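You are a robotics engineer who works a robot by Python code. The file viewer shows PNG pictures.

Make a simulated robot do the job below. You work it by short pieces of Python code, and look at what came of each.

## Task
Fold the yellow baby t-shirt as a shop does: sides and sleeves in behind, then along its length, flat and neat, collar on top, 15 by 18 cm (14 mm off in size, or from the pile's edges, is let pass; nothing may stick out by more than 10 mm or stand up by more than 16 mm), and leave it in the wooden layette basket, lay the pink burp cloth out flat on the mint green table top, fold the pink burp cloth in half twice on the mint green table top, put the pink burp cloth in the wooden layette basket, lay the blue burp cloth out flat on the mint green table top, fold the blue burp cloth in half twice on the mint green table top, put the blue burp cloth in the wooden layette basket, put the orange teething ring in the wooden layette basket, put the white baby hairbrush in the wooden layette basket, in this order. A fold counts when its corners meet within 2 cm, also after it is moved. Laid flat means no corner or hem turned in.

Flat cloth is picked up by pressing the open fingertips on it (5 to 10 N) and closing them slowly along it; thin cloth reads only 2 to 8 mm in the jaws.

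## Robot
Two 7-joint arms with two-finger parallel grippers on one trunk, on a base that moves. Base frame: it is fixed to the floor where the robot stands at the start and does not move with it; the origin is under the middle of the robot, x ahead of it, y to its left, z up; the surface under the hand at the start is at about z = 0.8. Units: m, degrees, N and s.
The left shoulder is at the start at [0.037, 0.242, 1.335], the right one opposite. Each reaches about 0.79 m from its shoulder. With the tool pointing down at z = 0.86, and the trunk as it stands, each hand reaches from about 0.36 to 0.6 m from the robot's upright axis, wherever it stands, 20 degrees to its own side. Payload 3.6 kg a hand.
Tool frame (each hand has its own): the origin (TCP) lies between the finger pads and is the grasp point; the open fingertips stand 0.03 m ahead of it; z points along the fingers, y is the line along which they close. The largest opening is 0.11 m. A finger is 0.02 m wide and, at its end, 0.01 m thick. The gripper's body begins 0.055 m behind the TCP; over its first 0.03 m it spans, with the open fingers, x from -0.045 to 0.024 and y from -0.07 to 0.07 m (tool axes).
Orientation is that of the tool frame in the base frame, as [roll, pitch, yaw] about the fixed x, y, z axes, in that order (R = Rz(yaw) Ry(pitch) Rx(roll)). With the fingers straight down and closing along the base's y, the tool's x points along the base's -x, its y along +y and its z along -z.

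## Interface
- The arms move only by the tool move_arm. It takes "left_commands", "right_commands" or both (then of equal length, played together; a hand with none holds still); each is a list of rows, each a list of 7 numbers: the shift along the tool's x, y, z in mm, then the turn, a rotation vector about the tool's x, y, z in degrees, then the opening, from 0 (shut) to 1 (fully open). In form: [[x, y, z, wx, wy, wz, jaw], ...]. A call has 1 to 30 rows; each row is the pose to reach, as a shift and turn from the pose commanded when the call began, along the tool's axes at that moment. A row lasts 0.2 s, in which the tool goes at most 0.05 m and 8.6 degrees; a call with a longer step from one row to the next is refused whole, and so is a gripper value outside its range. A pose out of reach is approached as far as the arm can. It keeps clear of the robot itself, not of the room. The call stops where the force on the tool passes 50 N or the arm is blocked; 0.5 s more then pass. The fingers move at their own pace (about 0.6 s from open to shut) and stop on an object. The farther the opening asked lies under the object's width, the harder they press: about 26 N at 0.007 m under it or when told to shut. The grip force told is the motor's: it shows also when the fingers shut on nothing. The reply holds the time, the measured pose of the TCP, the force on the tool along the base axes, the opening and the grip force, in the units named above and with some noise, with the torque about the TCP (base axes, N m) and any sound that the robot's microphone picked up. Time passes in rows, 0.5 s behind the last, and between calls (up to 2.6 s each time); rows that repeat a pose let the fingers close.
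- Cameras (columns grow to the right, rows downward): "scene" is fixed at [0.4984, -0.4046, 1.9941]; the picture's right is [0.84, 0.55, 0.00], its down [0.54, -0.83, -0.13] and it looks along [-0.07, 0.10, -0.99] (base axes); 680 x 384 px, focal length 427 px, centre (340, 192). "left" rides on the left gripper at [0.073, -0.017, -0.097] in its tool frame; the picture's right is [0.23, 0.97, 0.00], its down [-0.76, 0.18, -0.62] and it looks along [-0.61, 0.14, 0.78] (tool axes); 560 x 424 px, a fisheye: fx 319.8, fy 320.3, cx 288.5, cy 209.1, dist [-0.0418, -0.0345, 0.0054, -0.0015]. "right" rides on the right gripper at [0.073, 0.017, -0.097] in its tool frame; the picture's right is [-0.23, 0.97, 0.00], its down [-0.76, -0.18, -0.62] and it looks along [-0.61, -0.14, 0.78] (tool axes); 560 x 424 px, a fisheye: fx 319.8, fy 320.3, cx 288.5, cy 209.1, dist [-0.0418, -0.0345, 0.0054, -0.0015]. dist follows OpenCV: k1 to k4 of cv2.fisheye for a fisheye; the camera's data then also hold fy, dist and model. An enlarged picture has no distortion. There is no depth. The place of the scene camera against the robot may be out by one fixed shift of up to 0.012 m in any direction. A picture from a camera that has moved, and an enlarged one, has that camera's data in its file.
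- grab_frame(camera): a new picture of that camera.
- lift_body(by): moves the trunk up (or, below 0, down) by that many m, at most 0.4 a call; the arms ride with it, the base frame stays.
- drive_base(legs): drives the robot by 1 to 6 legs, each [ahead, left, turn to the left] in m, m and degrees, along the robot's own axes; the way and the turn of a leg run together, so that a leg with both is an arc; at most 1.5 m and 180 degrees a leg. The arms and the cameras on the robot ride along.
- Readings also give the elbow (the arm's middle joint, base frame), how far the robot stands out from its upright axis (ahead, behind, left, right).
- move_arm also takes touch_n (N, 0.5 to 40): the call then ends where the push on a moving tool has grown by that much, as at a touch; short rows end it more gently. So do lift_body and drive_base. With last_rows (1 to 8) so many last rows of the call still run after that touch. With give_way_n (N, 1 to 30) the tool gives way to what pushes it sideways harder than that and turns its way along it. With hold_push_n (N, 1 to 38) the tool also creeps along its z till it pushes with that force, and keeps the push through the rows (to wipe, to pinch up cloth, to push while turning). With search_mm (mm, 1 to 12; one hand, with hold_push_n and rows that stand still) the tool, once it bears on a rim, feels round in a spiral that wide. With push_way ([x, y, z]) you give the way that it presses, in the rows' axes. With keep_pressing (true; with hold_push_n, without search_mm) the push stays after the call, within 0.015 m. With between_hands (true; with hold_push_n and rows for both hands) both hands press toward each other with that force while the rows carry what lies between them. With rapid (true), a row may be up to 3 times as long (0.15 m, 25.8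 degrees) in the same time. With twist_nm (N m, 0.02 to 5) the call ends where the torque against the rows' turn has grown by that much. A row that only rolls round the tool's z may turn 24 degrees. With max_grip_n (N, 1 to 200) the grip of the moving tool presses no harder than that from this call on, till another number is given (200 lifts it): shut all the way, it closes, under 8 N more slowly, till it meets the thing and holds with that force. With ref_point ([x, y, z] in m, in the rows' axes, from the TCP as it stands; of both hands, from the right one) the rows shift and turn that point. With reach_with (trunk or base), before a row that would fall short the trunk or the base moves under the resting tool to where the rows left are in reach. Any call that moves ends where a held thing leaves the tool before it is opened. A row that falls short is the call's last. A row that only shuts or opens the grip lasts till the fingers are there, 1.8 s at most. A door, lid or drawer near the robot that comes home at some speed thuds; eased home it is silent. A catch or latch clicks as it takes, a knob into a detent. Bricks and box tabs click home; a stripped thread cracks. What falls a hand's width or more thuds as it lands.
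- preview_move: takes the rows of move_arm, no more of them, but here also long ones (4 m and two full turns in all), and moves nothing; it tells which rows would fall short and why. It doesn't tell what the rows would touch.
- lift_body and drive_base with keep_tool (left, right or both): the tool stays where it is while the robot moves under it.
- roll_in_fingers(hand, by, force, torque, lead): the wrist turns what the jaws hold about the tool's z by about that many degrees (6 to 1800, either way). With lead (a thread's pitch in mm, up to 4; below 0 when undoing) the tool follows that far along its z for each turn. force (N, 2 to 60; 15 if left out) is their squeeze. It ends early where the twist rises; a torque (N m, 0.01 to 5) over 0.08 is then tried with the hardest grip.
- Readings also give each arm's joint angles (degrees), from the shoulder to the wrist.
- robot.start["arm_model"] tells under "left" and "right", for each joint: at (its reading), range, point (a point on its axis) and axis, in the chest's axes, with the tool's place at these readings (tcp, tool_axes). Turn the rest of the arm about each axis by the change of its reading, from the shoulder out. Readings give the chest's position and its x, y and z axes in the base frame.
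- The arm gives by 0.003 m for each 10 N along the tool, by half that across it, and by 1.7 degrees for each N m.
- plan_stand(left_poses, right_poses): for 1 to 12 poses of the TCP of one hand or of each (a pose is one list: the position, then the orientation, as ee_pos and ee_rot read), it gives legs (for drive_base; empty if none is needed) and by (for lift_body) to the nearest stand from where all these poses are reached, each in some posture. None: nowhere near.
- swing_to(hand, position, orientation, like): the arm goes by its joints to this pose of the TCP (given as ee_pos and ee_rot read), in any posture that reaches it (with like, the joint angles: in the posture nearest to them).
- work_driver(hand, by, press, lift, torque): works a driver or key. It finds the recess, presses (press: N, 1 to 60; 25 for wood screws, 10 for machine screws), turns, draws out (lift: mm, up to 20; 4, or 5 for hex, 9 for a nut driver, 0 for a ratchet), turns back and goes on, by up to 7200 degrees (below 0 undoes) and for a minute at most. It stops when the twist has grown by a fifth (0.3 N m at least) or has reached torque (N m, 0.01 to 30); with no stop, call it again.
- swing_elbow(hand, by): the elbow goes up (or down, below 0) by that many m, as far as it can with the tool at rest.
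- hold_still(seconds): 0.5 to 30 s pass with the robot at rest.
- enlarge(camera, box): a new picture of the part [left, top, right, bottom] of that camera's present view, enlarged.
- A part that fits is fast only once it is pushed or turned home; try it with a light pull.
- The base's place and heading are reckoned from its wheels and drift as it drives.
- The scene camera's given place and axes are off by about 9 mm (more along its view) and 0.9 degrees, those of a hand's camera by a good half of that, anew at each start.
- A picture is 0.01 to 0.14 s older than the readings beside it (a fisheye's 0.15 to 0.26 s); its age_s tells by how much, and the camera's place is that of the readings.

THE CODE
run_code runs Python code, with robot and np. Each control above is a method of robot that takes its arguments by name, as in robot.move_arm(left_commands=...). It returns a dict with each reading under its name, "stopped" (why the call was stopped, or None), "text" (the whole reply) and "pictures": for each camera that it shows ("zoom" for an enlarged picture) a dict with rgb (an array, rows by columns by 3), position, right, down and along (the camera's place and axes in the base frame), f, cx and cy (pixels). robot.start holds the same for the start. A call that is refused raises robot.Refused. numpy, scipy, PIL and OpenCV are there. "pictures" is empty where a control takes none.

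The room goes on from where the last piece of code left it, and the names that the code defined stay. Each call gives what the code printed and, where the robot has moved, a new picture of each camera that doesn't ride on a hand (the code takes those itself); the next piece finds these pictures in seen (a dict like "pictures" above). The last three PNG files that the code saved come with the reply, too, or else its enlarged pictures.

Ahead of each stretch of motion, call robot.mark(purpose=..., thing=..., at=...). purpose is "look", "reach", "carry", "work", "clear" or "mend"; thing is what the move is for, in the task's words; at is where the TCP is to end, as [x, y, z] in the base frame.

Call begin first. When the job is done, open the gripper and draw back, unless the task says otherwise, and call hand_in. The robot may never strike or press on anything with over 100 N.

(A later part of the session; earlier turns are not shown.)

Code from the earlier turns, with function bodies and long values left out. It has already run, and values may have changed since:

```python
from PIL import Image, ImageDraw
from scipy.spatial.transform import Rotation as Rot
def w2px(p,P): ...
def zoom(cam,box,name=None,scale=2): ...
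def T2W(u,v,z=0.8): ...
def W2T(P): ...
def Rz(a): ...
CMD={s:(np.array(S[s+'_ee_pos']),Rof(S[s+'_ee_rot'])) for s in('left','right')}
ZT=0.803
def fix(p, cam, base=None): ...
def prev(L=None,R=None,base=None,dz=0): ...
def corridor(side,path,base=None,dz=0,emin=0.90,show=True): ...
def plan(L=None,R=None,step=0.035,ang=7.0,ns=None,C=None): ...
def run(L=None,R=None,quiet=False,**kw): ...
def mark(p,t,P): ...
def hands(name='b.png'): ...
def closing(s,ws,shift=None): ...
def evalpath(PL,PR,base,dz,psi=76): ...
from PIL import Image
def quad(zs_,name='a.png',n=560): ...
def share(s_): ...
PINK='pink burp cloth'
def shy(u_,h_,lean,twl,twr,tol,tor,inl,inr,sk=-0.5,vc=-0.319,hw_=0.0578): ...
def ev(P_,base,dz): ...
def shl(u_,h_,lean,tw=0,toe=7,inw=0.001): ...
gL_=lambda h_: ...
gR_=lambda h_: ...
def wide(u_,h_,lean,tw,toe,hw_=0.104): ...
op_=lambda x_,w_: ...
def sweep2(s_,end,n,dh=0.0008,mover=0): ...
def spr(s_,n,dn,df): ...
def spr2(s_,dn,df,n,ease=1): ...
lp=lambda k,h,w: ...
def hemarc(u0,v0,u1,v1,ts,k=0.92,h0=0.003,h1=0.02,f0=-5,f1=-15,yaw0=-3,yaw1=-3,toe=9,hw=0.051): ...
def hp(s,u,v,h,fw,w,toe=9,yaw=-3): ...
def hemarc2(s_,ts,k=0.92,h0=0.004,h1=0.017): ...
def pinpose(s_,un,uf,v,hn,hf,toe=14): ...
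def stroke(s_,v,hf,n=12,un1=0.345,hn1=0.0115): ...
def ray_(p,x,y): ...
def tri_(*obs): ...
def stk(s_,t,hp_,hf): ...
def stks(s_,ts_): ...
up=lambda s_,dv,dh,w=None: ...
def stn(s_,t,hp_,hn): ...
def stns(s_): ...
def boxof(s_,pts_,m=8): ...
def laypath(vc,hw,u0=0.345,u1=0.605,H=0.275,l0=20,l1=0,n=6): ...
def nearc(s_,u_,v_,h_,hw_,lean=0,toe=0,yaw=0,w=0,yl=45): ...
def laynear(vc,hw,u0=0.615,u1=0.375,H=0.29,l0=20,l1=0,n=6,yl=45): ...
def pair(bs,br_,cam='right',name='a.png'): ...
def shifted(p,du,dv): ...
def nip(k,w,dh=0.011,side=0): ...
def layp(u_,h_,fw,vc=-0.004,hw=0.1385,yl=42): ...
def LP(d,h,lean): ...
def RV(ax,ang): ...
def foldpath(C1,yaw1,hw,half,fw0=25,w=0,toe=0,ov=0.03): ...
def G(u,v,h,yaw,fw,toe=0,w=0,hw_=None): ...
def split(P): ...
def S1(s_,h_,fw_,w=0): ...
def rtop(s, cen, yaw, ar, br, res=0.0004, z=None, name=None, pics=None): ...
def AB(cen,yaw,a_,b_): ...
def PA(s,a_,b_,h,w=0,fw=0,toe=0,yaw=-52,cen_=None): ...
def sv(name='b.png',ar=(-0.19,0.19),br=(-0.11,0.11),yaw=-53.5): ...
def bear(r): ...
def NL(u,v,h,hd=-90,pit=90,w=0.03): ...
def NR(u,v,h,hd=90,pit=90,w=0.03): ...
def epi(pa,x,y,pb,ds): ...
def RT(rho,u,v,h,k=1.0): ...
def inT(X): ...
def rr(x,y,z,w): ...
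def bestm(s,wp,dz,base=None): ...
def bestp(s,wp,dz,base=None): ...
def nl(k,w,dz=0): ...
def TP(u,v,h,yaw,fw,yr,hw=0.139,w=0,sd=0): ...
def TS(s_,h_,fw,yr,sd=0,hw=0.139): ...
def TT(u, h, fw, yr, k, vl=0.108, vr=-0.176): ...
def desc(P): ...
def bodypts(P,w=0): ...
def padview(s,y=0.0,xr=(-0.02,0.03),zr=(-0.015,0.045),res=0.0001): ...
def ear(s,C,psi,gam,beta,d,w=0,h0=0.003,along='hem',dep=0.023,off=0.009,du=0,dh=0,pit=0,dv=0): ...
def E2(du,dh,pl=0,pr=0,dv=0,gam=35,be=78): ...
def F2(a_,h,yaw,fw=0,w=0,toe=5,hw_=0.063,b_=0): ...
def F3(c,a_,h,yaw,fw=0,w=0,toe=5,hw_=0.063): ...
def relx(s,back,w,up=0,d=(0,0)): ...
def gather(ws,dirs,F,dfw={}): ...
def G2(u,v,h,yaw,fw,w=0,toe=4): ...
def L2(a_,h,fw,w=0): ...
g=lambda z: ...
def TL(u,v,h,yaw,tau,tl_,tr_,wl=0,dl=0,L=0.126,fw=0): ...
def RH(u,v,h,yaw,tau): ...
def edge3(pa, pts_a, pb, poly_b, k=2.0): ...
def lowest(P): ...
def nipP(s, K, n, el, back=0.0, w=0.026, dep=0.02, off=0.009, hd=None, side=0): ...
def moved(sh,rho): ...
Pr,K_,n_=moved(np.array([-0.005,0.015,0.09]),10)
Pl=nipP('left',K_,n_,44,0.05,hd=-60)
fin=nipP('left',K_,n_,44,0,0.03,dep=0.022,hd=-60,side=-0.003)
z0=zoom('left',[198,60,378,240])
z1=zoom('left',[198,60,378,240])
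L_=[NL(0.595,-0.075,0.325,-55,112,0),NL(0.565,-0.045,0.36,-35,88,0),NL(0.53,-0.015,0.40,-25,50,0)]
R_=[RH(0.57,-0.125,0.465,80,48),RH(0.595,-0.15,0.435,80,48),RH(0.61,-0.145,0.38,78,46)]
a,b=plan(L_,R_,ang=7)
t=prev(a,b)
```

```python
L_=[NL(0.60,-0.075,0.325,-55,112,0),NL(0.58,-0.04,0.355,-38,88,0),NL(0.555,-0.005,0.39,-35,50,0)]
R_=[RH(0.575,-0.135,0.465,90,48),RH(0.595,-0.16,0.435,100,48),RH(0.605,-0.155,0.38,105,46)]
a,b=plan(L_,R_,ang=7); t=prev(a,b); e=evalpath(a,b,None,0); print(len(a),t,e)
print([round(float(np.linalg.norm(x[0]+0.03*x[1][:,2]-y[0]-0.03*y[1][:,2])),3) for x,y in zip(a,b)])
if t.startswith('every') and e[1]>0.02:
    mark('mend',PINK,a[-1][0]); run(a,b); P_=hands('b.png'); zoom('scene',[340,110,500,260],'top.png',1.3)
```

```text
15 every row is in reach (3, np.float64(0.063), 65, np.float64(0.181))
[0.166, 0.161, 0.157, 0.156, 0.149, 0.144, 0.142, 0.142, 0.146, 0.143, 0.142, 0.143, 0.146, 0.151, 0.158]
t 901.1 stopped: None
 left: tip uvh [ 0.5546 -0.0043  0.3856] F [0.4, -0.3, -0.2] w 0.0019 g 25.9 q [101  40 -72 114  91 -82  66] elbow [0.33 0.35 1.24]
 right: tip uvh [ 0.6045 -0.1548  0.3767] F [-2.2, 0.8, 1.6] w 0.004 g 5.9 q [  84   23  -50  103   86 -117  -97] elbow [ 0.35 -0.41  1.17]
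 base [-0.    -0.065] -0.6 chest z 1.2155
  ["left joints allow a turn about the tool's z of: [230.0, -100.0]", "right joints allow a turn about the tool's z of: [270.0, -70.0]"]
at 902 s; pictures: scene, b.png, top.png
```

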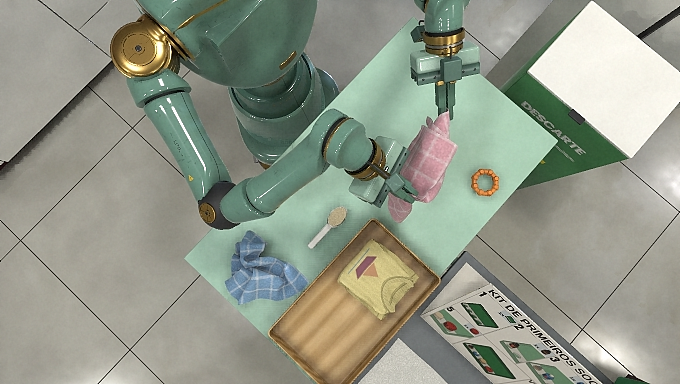

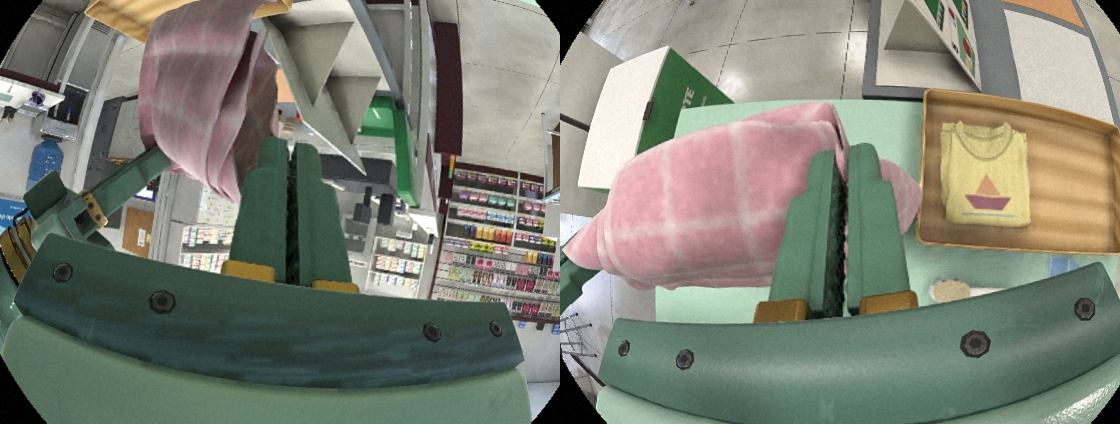

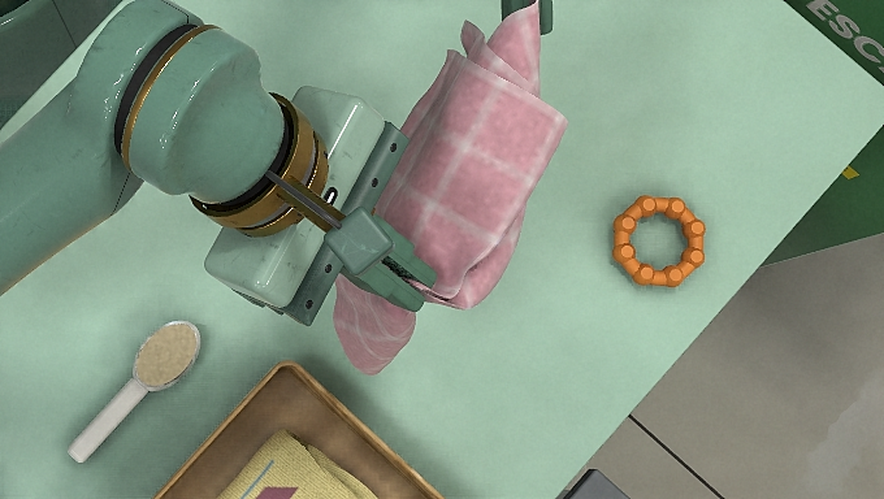

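```python
def rollz(P,d): return (P[0],P[1]@Rot.from_rotvec([0,0,np.radians(d)]).as_matrix(),P[2])
L_=[NL(0.555,-0.004,0.395,-35,50,0),NL(0.555,0.0,0.425,-33,50,0),rollz(NL(0.55,0.0,0.47,-20,52,0),90),rollz(NL(0.55,-0.01,0.48,-10,62,0),180)]
R_=[relx('right',0.003,0.024),relx('right',0.04,0.03,d=(0,-0.01)),rollz(NR(0.51,-0.20,0.27,20,60,0.03),-90),NR(0.47,-0.085,0.175,25,85,0.03)]
a,b=plan(L_,R_,ns=[1,2,13,13]); print(evalpath(a,b,None,0),min(lowest(x) for x in b)); t=prev(a[:16],b[:16]); print(t)
corridor('left',a[::4]); corridor('right',b[::4])
```

```text
(6, np.float64(0.066), 103, np.float64(0.063)) 0.083
every row is in reach
 b- psi    8.. 144 best   36 m 31 q=[  70   15  -29  113   93 -129   68] | b+ psi    8.. 144 best  116 m 31 q=[ 136   38 -115  113 -111   48 -141] |
 b- psi   24.. 148 best   44 m 33 q=[  80   18  -34  111   98 -131   63] | b+ psi   24.. 148 best  128 m 19 q=[ 150   32 -125  111  -98   43 -153] |
 b- psi   28.. 152 best   52 m 34 q=[  86   21  -40  110  100 -129   42] | b+ psi   28..  96 best   76 m 18 q=[ 102   33  -62  110 -145  103  154] |
 b- psi   36.. 152 best   60 m 34 q=[  92   23  -46  110  100 -126   20] | b+ psi   36.. 152 best   96 m 29 q=[ 121   36  -83  110 -132   88  143] |
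 b- psi   40.. 152 best   64 m 33 q=[  95   23  -49  111   99 -127   -2] | b+ psi   40.. 152 best  104 m 33 q=[ 128   35  -91  111 -130   84  123] |
 b- psi   44.. 152 best   68 m 33 q=[  97   22  -52  111   97 -129  -24] | b+ psi   44.. 152 best  112 m 33 q=[ 134   32  -97  111 -131   83  104] |
 b- psi   44.. 156 best   68 m 31 q=[  95   21  -52  113   93 -133  -46] | b+ psi   44.. 156 best  120 m 30 q=[ 140   30 -104  113 -132   80   86] |
 b- psi   36.. 156 best   68 m 28 q=[  94   20  -52  116   87 -133  -72] | b+ psi   36.. 156 best  124 m 27 q=[ 143   28 -108  116 -137   78   66] |
 b- psi   -4.. 148 best   56 m 41 q=[  82   22  -47  103   86 -121  -96] | b+ psi   -4.. 148 best  112 m 39 q=[ 128   32 -107  103 -125   69   46] |
 b- psi   24.. 144 best   48 m 30 q=[  75   23  -38  114   92 -131  -79] | b+ psi   24.. 144 best  100 m 30 q=[ 120   41  -95  114 -133   78   56] |
 b- psi  -12.. 140 best   20 m 20 q=[  53    8  -18  124   80 -144  -64] | b+ psi  -12.. 140 best  100 m 20 q=[ 117   47  -99  124 -143   71   93] |
 b- psi  -16.. 132 best   -4 m 11 q=[  36   -9   -6  133   59 -136  -67] | b+ psi  -16.. 120 best   -4 m 11 q=[ 36  -9  -6 133 136 136  11] |
 b- psi  -16.. 128 best  -12 m  6 q=[  22  -15   -4  138   45 -117  -61] | b+ psi  -16..  16 best  -12 m  6 q=[ 22 -15  -4 138 147 117  41] |
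 b- psi  -16.. 128 best  -12 m  7 q=[  9 -13  -8 137  40 -92 -48] | b+ psi   96.. 128 best  108 m  7 q=[ 103   46 -121  137  157   72 -151] |
 b- psi  -20.. 132 best  -12 m 11 q=[ -2 -11 -15 133  32 -63 -34] | b+ psi   32.. 132 best   64 m 11 q=[  42   42  -68  133  145   65 -158] |
 b- psi  -28.. 124 best   -8 m 19 q=[ -7  -4 -25 125  10 -33  -3] | b+ psi   12.. 128 best   24 m 19 q=[   8   19  -44  125  138   43 -149] |
at 902 s; pictures: scene
```

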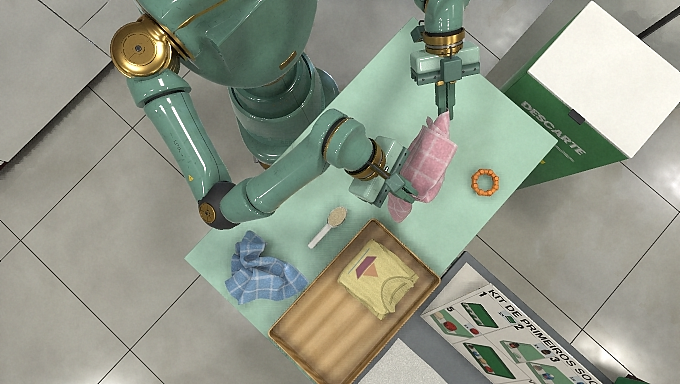

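```python
L_=[NL(0.555,-0.004,0.395,-35,50,0),NL(0.56,0.0,0.425,-33,50,0),rollz(NL(0.575,-0.005,0.475,-20,52,0),90),rollz(NL(0.59,-0.02,0.49,-10,62,0),180)]
R_=[relx('right',0.003,0.024),relx('right',0.03,0.03,d=(0,-0.012)),rollz(NR(0.57,-0.19,0.27,22,60,0.03),-90),NR(0.51,-0.085,0.18,32,85,0.03)]
a,b=plan(L_,R_,ns=[1,2,12,12]); print(evalpath(a,b,None,0),min(lowest(x) for x in b)); t=prev(a[:15],b[:15]); print(t)
if t.startswith('every'):
    mark('mend',PINK,b[-1][0]); r=run(a[:15],b[:15],quiet=True); t=prev(a[15:],b[15:]); print(t)
    if t.startswith('every'): run(a[15:],b[15:])
    P_=hands('b.png'); zoom('scene',[360,80,540,240],'top.png',1.3)
```

```text
(19, np.float64(0.066), 103, np.float64(0.12)) 0.088
every row is in reach
every row is in reach
t 908.9 stopped: None
 left: tip uvh [ 0.5899 -0.0199  0.4849] F [0.4, 0.2, -1.1] w 0.0019 g 25.7 q [ 113   26  -75  106   83 -103  -79] elbow [0.35 0.28 1.3 ]
 right: tip uvh [ 0.5103 -0.0846  0.1761] F [-3.4, -0.2, 2.0] w 0.0301 g 0.1 q [  4   2 -23 119  28 -37  -6] elbow [ 0.07 -0.31  0.9 ]
 base [-0.    -0.065] -0.6 chest z 1.215
  ["left joints allow a turn about the tool's z of: [90.0, -250.0]", "right joints allow a turn about the tool's z of: [20.0, -340.0]"]
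at 910 s; pictures: scene, b.png, top.png
```

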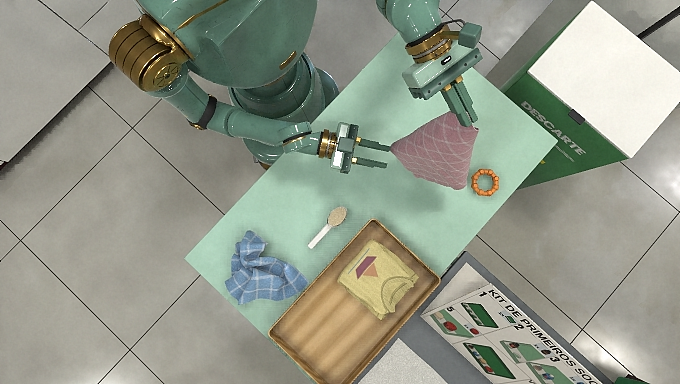

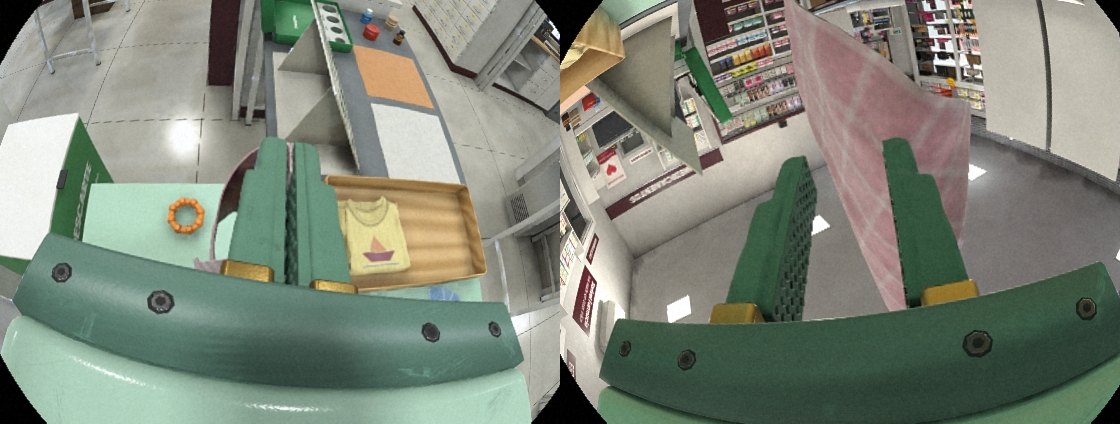

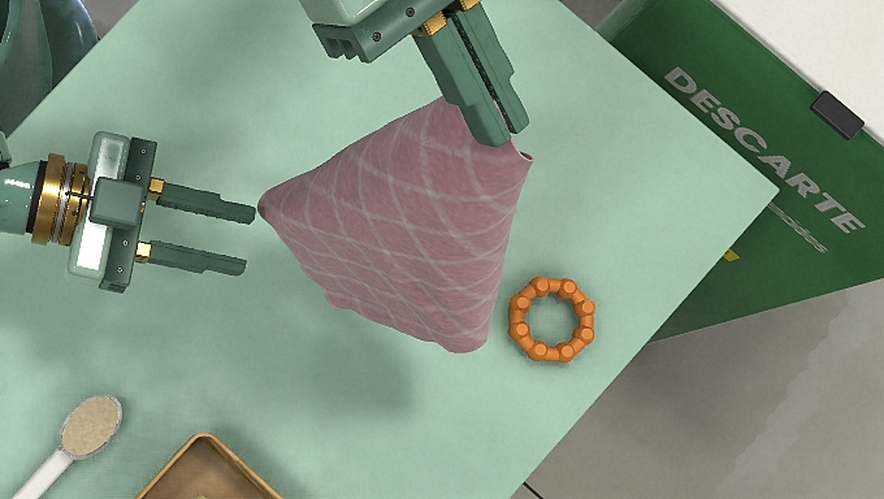

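```python
br=robot.grab_frame(camera='right')['pictures']['right']; bl=robot.grab_frame(camera='left')['pictures']['left']; bs=robot.grab_frame(camera='scene')['pictures']['scene']
zr0=fix(zoom('right',[200,0,440,240]),'right',br); zl0=fix(zoom('left',[150,130,310,290]),'left',bl); zs0=shifted(fix(zoom('scene',[380,105,500,195]),'scene',bs),0.009,-0.003)
Image.fromarray(g(zr0)).resize((1120,1120),Image.LANCZOS).save('a.png'); Image.fromarray(g(zl0)).resize((840,840),Image.LANCZOS).save('b.png'); Image.fromarray(zs0['rgb']).resize((1360,768),Image.LANCZOS).save('top.png'); print(zs0['rgb'].shape)
```

```text
(384, 680, 3)
at 913 s; pictures: a.png, b.png, top.png
```

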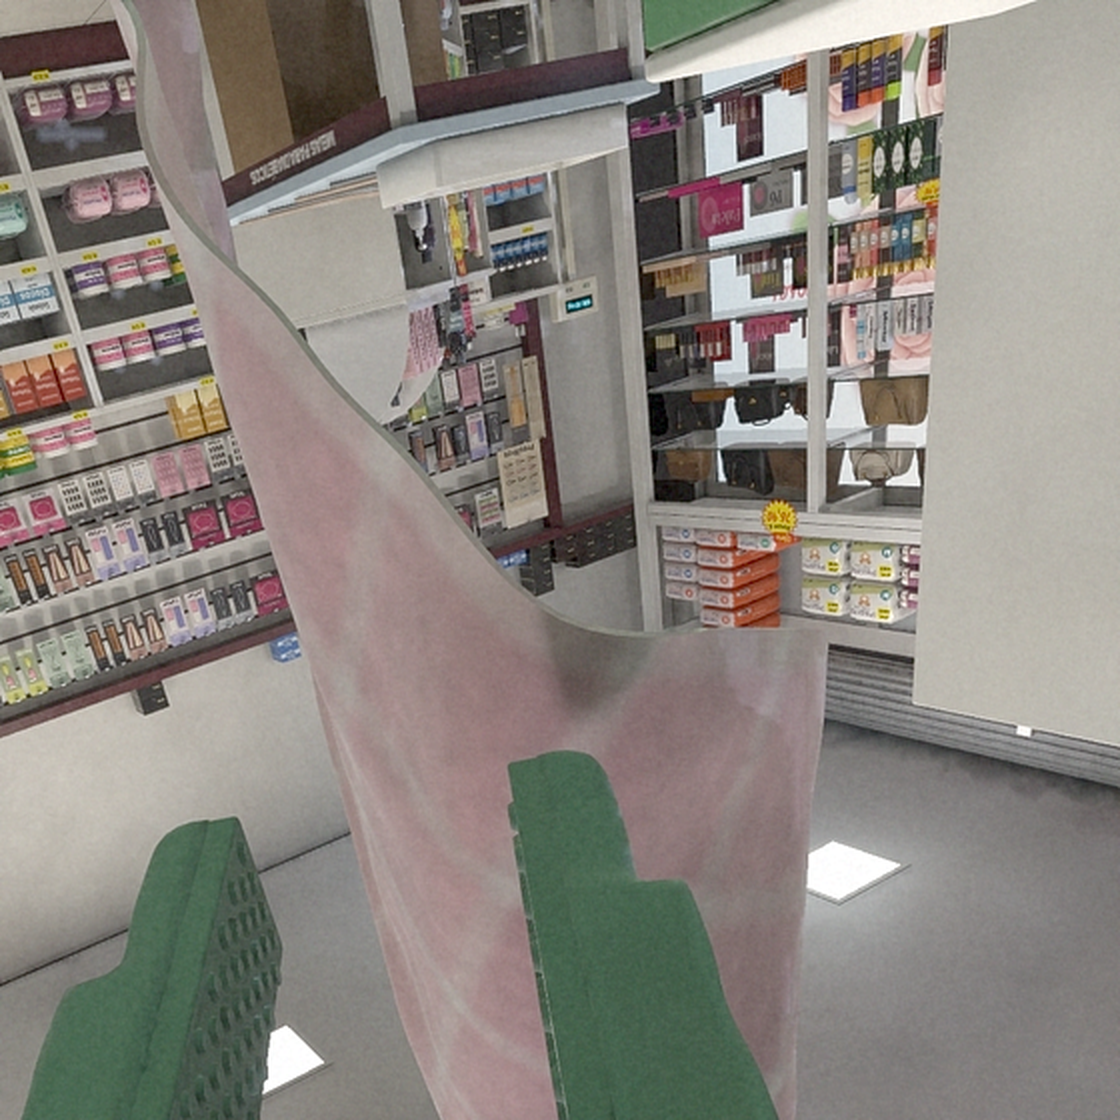

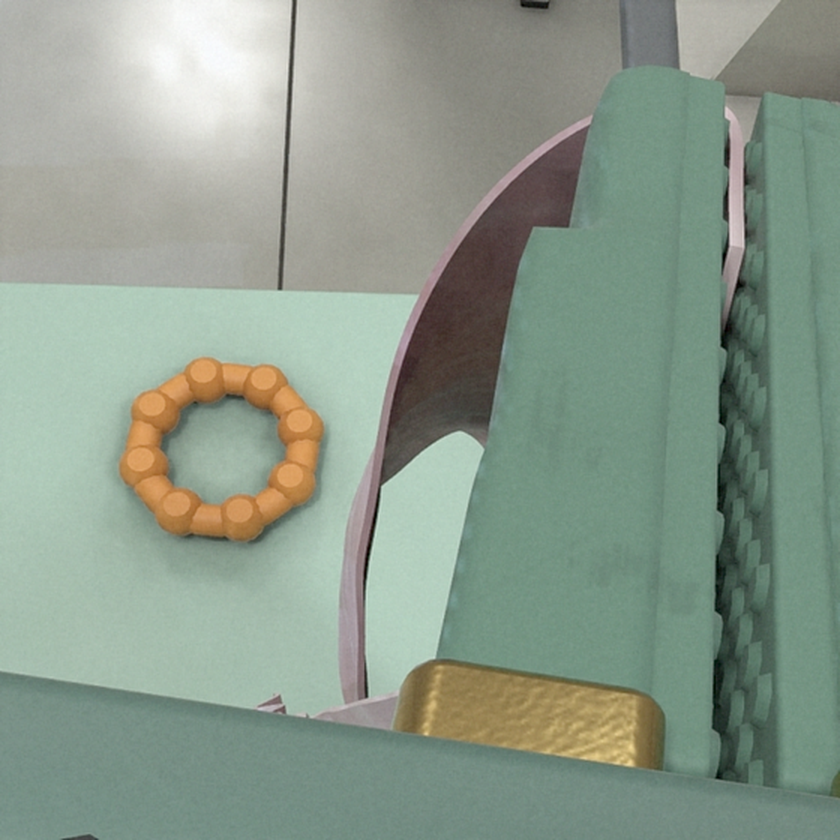

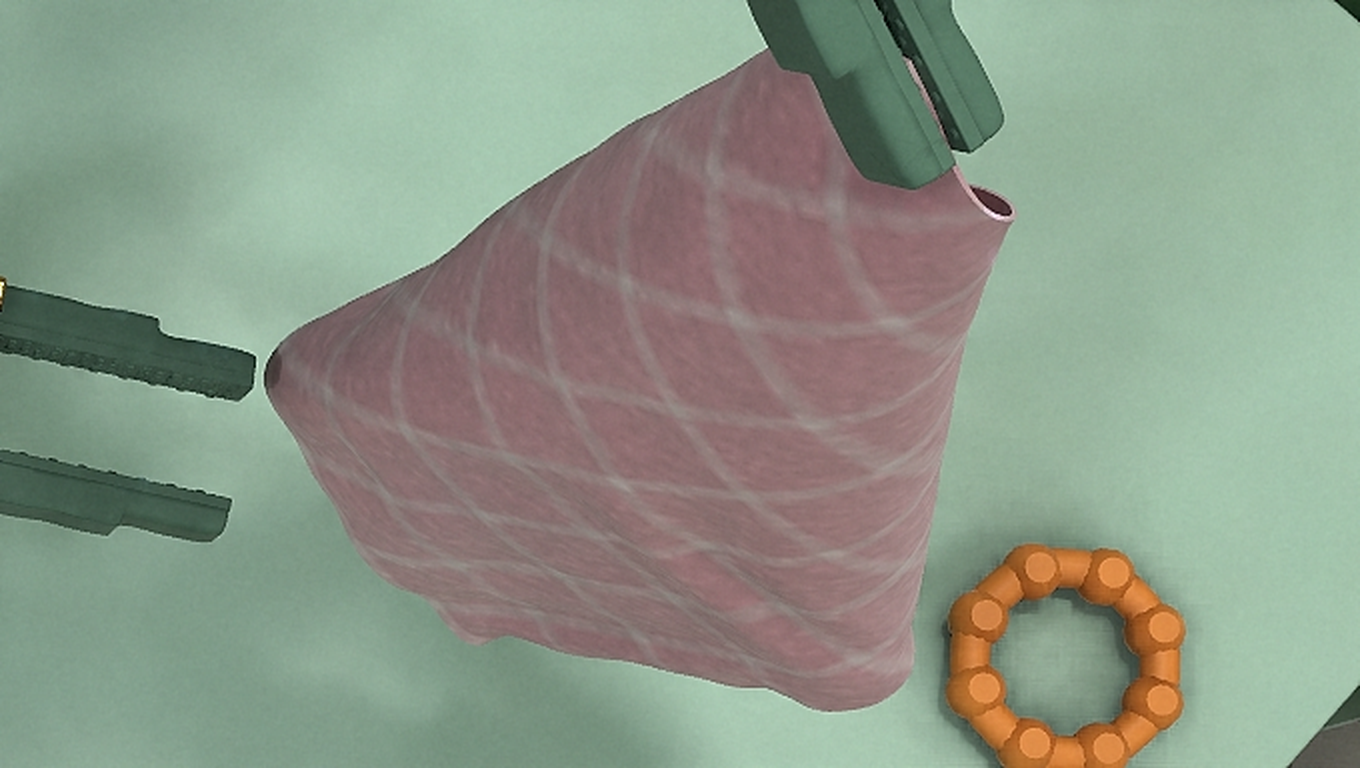

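```python
pL,RL=CMD['left']; A3=pL+RL@np.array([0.009,0,0.03-0.022])
def onsphere(pic,x,y,r):
    o,d=ray_(pic,x,y); m=o-A3; b_=m@d; D=b_*b_-(m@m-r*r)
    return [np.round(W2T(o+d*k)-[0,0,ZT],3) for k in(-b_-np.sqrt(D),-b_+np.sqrt(D))] if D>0 else None
print('A',np.round(W2T(A3)-[0,0,ZT],3))
for r_ in(0.305,0.312,0.316): print('B',r_,onsphere(zr0,413,314,r_))
print('apex',[tri_((zr0,x/2,y/2),(zs0,132,187)) for x,y in((560,622),(610,634),(660,633))])
print('left view',onsphere(zl0,272/1.5,698/1.5,0.31),onsphere(zl0,350/1.5,700/1.5,0.28),onsphere(zl0,460/1.5,432/1.5,0.36))
print('B by two',tri_((zr0,413,314),(zl0,272/1.5,698/1.5)),tri_((zr0,413,314),(zl0,258/1.5,708/1.5)))
```

```text
A [ 0.575 -0.017  0.503]
B 0.305 None
B 0.312 [array([0.561, 0.049, 0.199]), array([0.632, 0.13 , 0.234])]
B 0.316 [array([0.549, 0.036, 0.193]), array([0.644, 0.143, 0.24 ])]
apex [(array([ 0.5002, -0.0627,  0.1536]), np.float64(0.0005)), (array([ 0.4983, -0.0609,  0.1552]), np.float64(0.0033)), (array([ 0.4963, -0.0589,  0.1552]), np.float64(0.0061))]
left view [array([ 0.473, -0.007,  0.796]), array([0.6  , 0.044, 0.2  ])] [array([0.48 , 0.003, 0.766]), array([0.594, 0.023, 0.227])] [array([0.425, 0.016, 0.829]), array([ 0.691, -0.004,  0.163])]
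B by two (array([0.5869, 0.0544, 0.2073]), np.float64(0.0162)) (array([0.5859, 0.0563, 0.2072]), np.float64(0.0142))
at 913 s; pictures: none, as the robot has not moved
```

```python
def LT(rho,u,v,h,pit=62): return rollz(NL(u,v,h,-10+rho,pit,0),180)
for rho in(-70,-90,-105):
  for (u_,v_) in((0.47,0.03),(0.47,-0.04),(0.43,0.0),(0.50,0.0)):
    o=Rz(rho)@np.array([0.01,0.064,0]); hd=180+rho
    print(rho,u_,v_,evalpath([LT(rho,u_,v_,0.49)],None,None,0)[0::2],[(d_,evalpath(None,[NR(u_+o[0],v_+o[1],0.21,hd+d_,85)],None,0)[0::2]) for d_ in(-15,0,15)])
L_=[LT(-30,0.55,0.0,0.49),LT(-60,0.50,0.01,0.49),LT(-90,0.46,0.01,0.49)]
R_=[NR(0.475,-0.125,0.185,42,84,0.03),NR(0.50,-0.15,0.195,65,84,0.03),NR(0.525,-0.09,0.205,88,84,0.03)]
a,b=plan(L_,R_,ang=6); print(len(a),prev(a,b),evalpath(a,b,None,0))
```

```text
-70 0.47 0.03 (7, 105) [(-15, (6, 64)), (0, (5, 32)), (15, (-99, 0))]
-70 0.47 -0.04 (4, 105) [(-15, (4, 70)), (0, (4, 43)), (15, (-99, 0))]
-70 0.43 0.0 (7, 114) [(-15, (12, 80)), (0, (-2, 60)), (15, (15, 17))]
-70 0.5 0.0 (8, 98) [(-15, (1, 55)), (0, (-99, 0)), (15, (-99, 0))]
-90 0.47 0.03 (-2, 88) [(-15, (35, 89)), (0, (11, 73)), (15, (0, 49))]
-90 0.47 -0.04 (5, 88) [(-15, (27, 93)), (0, (8, 77)), (15, (1, 54))]
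-90 0.43 0.0 (2, 99) [(-15, (43, 101)), (0, (16, 87)), (15, (1, 69))]
-90 0.5 0.0 (0, 79) [(-15, (24, 83)), (0, (5, 64)), (15, (6, 32))]
-105 0.47 0.03 (2, 73) [(-15, (41, 103)), (0, (35, 92)), (15, (11, 76))]
-105 0.47 -0.04 (-5, 73) [(-15, (37, 107)), (0, (26, 95)), (15, (8, 79))]
-105 0.43 0.0 (-4, 86) [(-15, (30, 114)), (0, (41, 103)), (15, (16, 89))]
-105 0.5 0.0 (2, 62) [(-15, (46, 98)), (0, (24, 85)), (15, (5, 67))]
16 every row is in reach (1, np.float64(0.271), 82, np.float64(0.124))
at 913 s; pictures: scene
```

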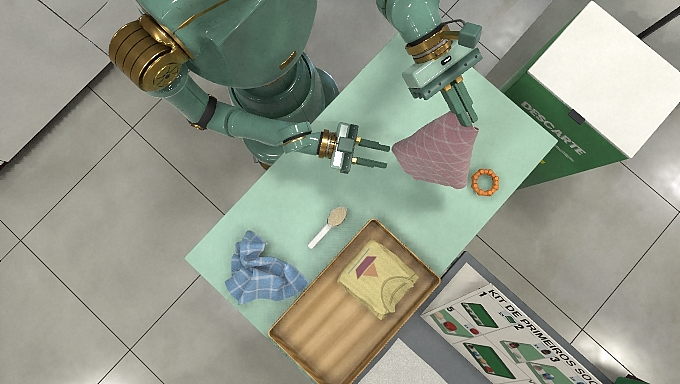

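```python
L_=[LT(-30,0.55,0.0,0.487),LT(-60,0.50,0.01,0.484),LT(-90,0.455,0.01,0.48)]
R_=[NR(0.47,-0.13,0.185,42,84,0.03),NR(0.50,-0.16,0.192,65,84,0.03),NR(0.525,-0.11,0.198,85,84,0.03)]
a,b=plan(L_,R_,ang=6); t=prev(a,b); print(len(a),t)
if t.startswith('every'):
    mark('mend',PINK,b[-1][0]); run(a,b); P_=hands('b.png')
    zr1=fix(zoom('right',[180,20,400,240]),'right',P_['right']); Image.fromarray(g(zr1)).resize((1120,1120),Image.LANCZOS).save('a.png')
    bs=robot.grab_frame(camera='scene')['pictures']['scene']; zs1=shifted(fix(zoom('scene',[345,75,475,175]),'scene',bs),0.009,-0.003); Image.fromarray(zs1['rgb']).resize((1360,768),Image.LANCZOS).save('top.png')
```

```text
16 every row is in reach
t 917.2 stopped: None
 left: tip uvh [0.4549 0.0101 0.4755] F [0.3, -0.1, -0.3] w 0.0019 g 25.2 q [  81   30  -29   93  154 -113 -173] elbow [0.34 0.32 1.16]
 right: tip uvh [ 0.5245 -0.1103  0.1953] F [-2.9, -1.3, 2.8] w 0.0301 g 0.0 q [ 44  32 -41  85 141 -65 -60] elbow [ 0.24 -0.46  1.01]
 base [-0.    -0.065] -0.6 chest z 1.215
  ["left joints allow a turn about the tool's z of: [30.0, -360.0]", "right joints allow a turn about the tool's z of: [250.0, -140.0]"]
at 919 s; pictures: scene, b.png, a.png, top.png
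```

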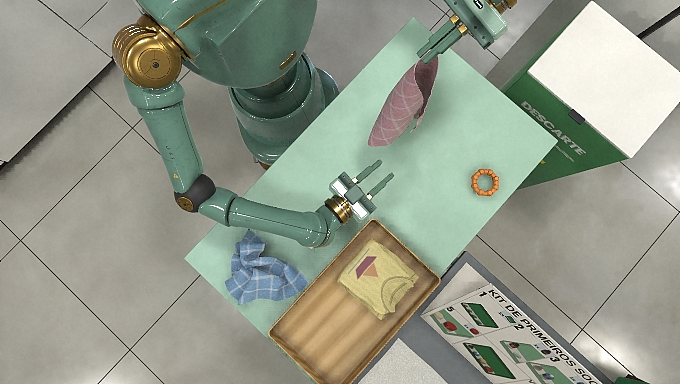

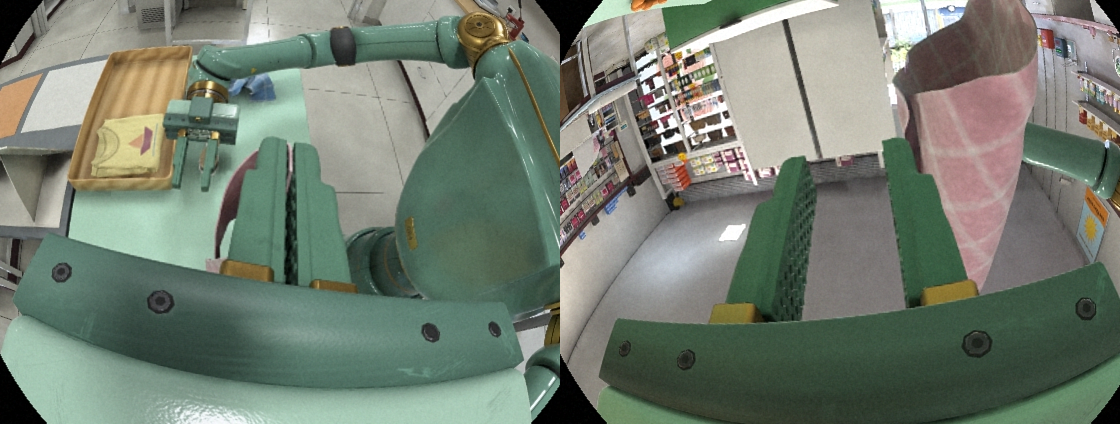

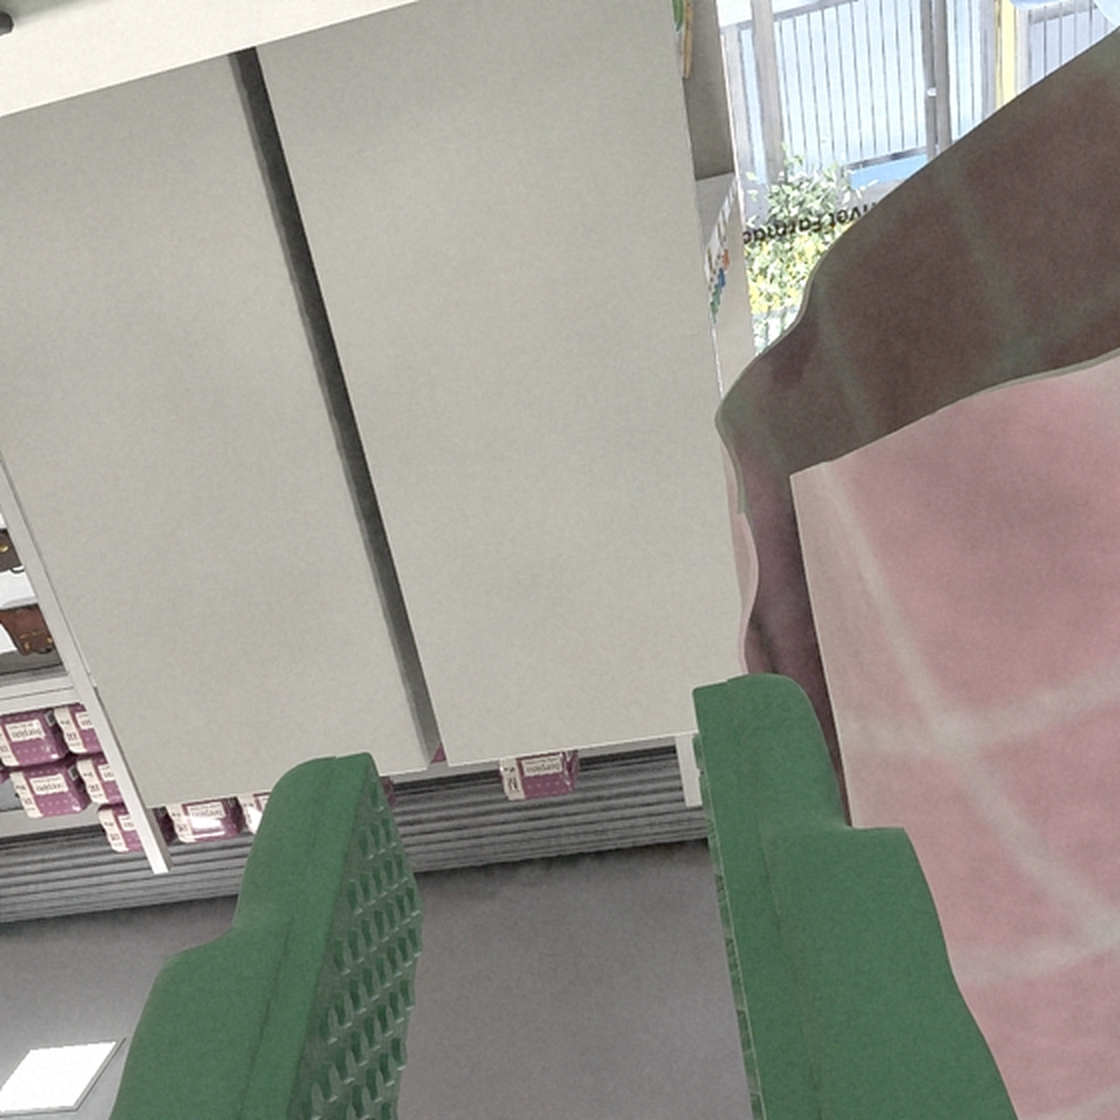

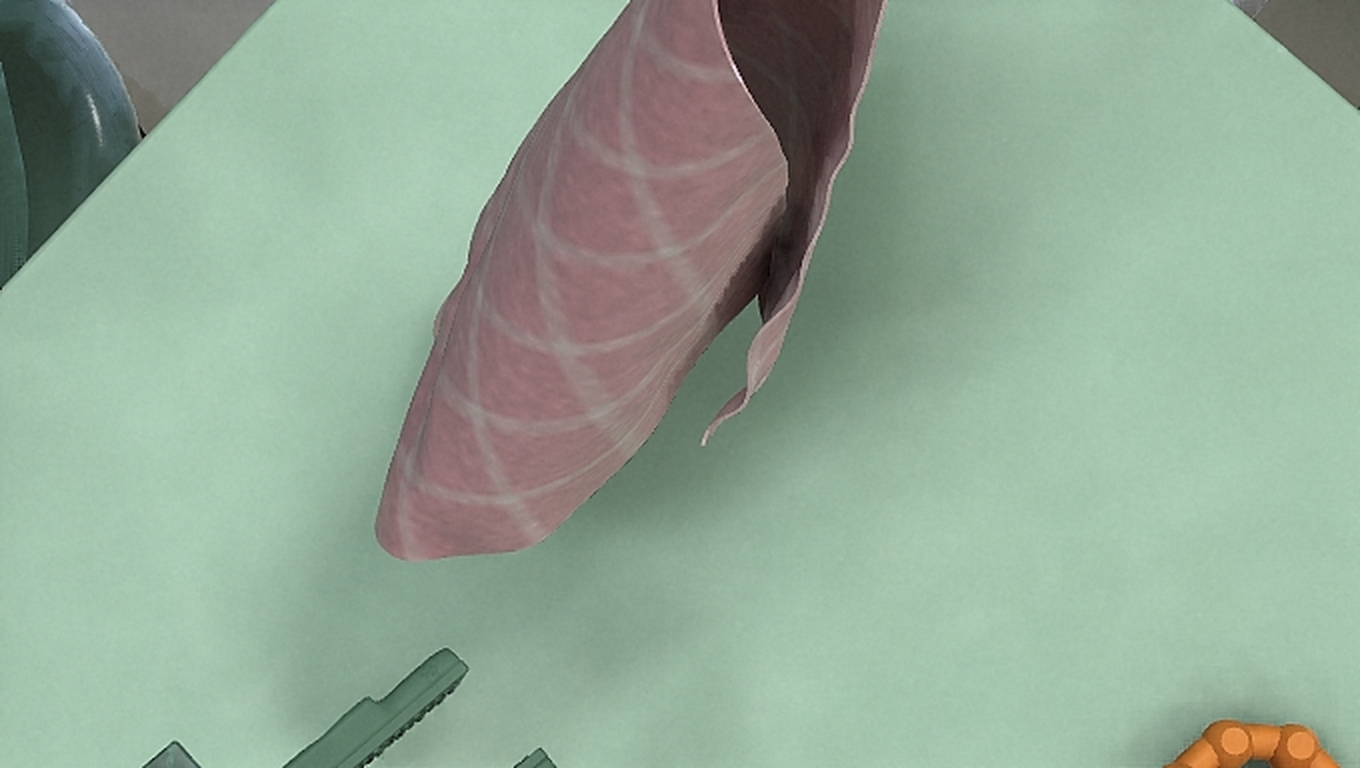

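```python
B_,e=tri_((zr1,742/2,512/2),(zs1,704/2,445/2)); print('B',B_,e)
print('hem',edge3(zr1,[(756,570),(750,610),(742,660)],zs1,[(704,445),(712,425),(742,408),(750,395),(775,365),(800,280),(835,180)]))
print('BC',edge3(zr1,[(737,480),(725,440),(718,415)],zs1,[(704,445),(712,425),(742,400),(750,350),(765,320),(760,295)]))
pL,RL=CMD['left']; A3=pL+RL@np.array([0.009,0,0.03-0.022]); print(np.linalg.norm(T2W(B_[0],B_[1],ZT+B_[2])-A3))
o,d=ray_(zr1,791/2,476/2); print('D ray',[np.round(W2T(o+d*k)-[0,0,ZT],3) for k in(0.24,0.26,0.28,0.30)])
```

```text
B [ 0.5103 -0.0097  0.1957] 0.0053
hem [([0.506, 0.038, 0.22], 0), ([0.508, 0.032, 0.226], 0), ([0.51, 0.025, 0.234], 1)]
BC [([0.506, 0.021, 0.198], 0), ([0.507, 0.021, 0.191], 1), ([0.508, 0.022, 0.186], 0)]
0.3046555999491628
D ray [array([ 0.496, -0.001,  0.194]), array([0.496, 0.018, 0.198]), array([0.496, 0.038, 0.203]), array([0.496, 0.057, 0.208])]
at 919 s; pictures: none, as the robot has not moved
```

```python
zr2=fix(zoom('right',[305,70,375,140]),'right',P_['right']); im=Image.fromarray(g(zr2)).resize((1120,1120),Image.LANCZOS); d=ImageDraw.Draw(im)
o,dd=ray_(zs1,704/2,445/2)
for k in np.arange(0.98,1.10,0.004):
    X=o+dd*k; q=w2px(zr2,X[None])[0]*2; t=W2T(X)-[0,0,ZT]; d.ellipse([q[0]-3,q[1]-3,q[0]+3,q[1]+3],fill=(255,255,0)); d.text((q[0]-150,q[1]-5),'%.3f %.3f %.3f  r%.3f'%(*t,np.linalg.norm(X-A3)),fill=(0,0,255))
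im.save('a.png'); zoom('scene',[400,105,430,135],'b.png',1.5)
# check of the scene camera against the right fingertips
print(tri_((zr1,696/2,686/2),(zs1,458/2,655/2)),[np.round(W2T(CMD['right'][0]+CMD['right'][1]@np.array([x,y,0.03]))-[0,0,ZT],4) for x in(-0.01,0.01) for y in(0.015,0.025)])
print([w2px(zs1,(CMD['right'][0]+CMD['right'][1]@np.array([x,y,0.03]))[None])[0]*2 for x in(-0.01,0.01) for y in(0.015,0.025)])
```

```text
(array([ 0.5057, -0.1084,  0.1866]), np.float64(0.0024)) [array([ 0.5097, -0.1079,  0.2052]), array([ 0.4997, -0.107 ,  0.2052]), array([ 0.5095, -0.1099,  0.1853]), array([ 0.4996, -0.109 ,  0.1853])]
[array([480.3257, 656.4341]), array([457.8815, 632.3473]), array([469.006 , 673.4625]), array([447.0061, 649.8259])]
at 922 s; pictures: a.png, b.png
```

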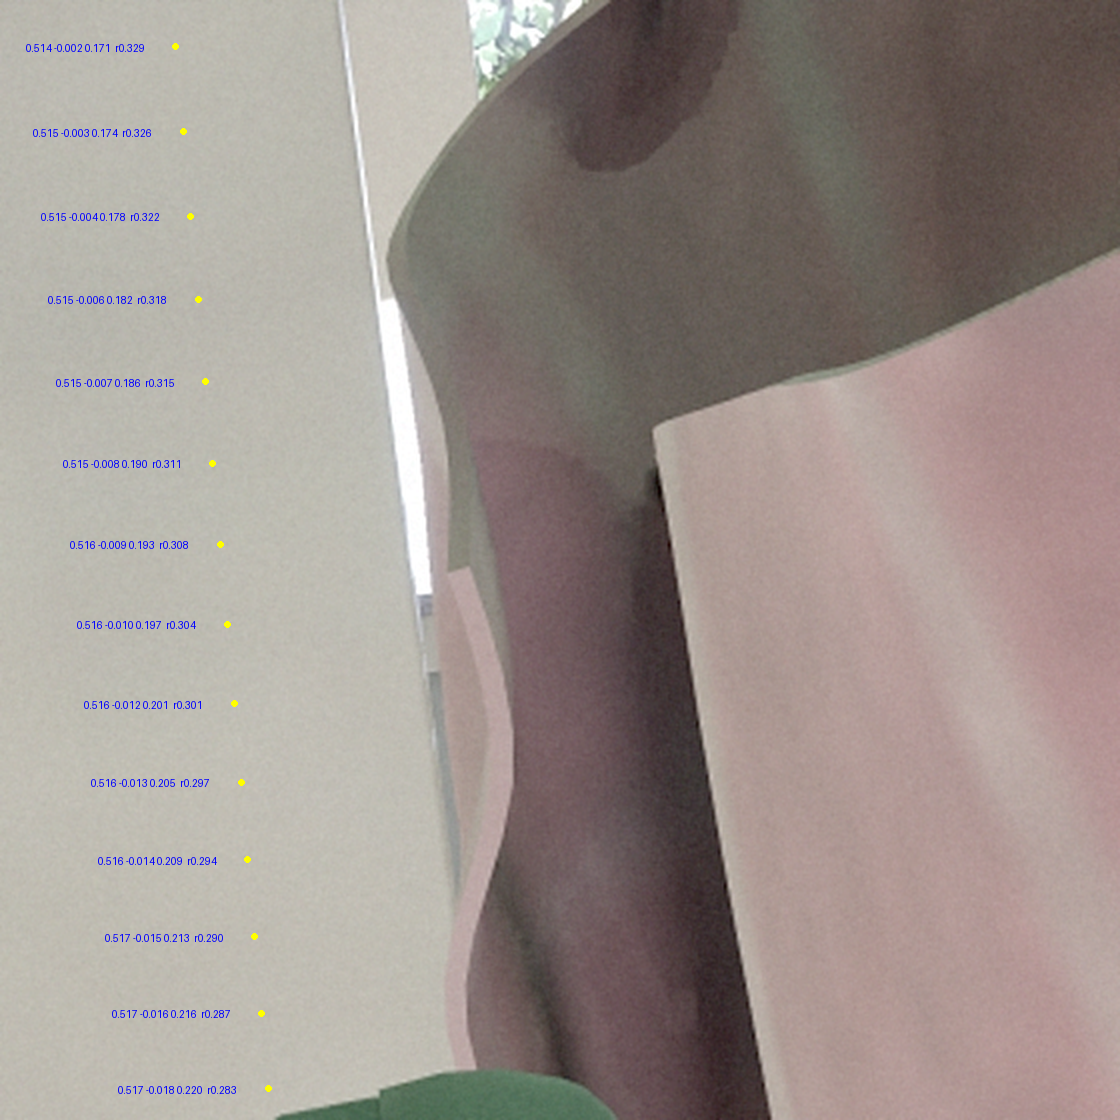

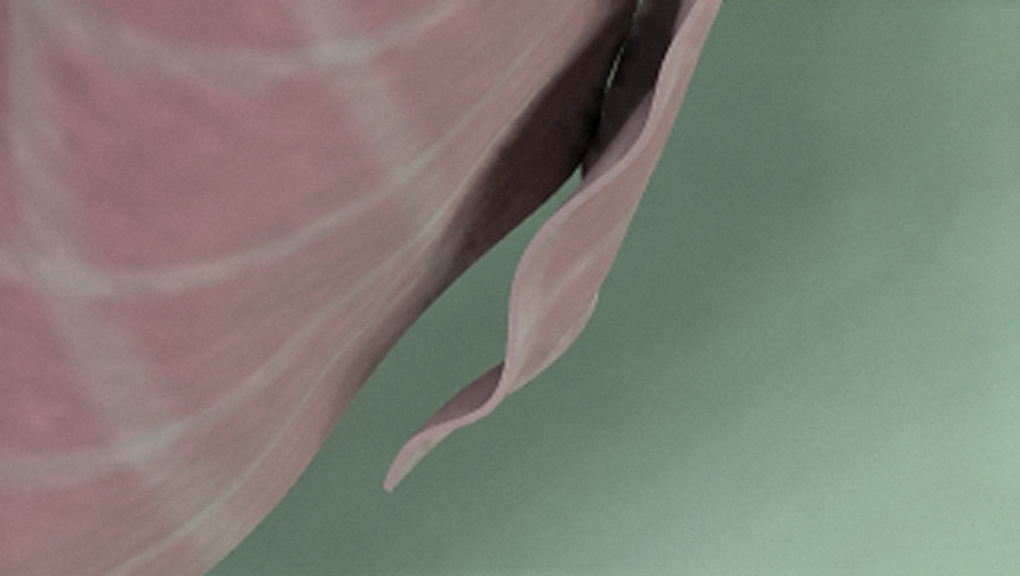

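```python
B_=np.array([0.505,-0.0095,0.195]); nB=(1,0.02,0)
pre=nipP('right',B_,nB,-11,0.04,0.02,hd=90); fin=nipP('right',B_,nB,-11,0,0.02,dep=0.022,hd=90); print(desc(pre))
_,b=plan(None,[pre]); t=prev(None,b+[fin]); print(t)
if t.startswith('every'):
    mark('mend',PINK,fin[0]); run(None,b); br=robot.grab_frame(camera='right')['pictures']['right']
    zr3=fix(zoom('right',[228,70,348,190]),'right',br); im=Image.fromarray(g(zr3)).resize((1120,1120),Image.LANCZOS); d=ImageDraw.Draw(im)
    q=w2px(zr3,T2W(B_[0],B_[1],ZT+B_[2])[None])[0]*2; d.ellipse([q[0]-5,q[1]-5,q[0]+5,q[1]+5],outline=(255,255,0)); im.save('a.png'); print(q); zoom('scene',[385,100,445,145],'b.png',1.5)
```

```text
(array([ 0.5054, -0.0274,  0.2077]), array([ 0.  , -0.19, -0.98]), array([-0.02,  0.98, -0.19]))
every row is in reach
t 923.0 stopped: None
 left: tip uvh [0.4553 0.0098 0.4754] F [0.4, 0.2, -0.3] w 0.0019 g 25.6 q [  81   30  -29   93  154 -113 -173] elbow [0.34 0.32 1.16]
 right: tip uvh [ 0.5049 -0.0274  0.2077] F [-2.1, -1.3, 2.7] w 0.0202 g 0.0 q [ 52  24 -49  86 132 -63 -50] elbow [ 0.28 -0.42  1.02]
 base [-0.    -0.065] -0.6 chest z 1.215
  ["right joints allow a turn about the tool's z of: [250.0, -140.0]"]
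[527.5324 595.3289]
at 924 s; pictures: scene, a.png, b.png
```

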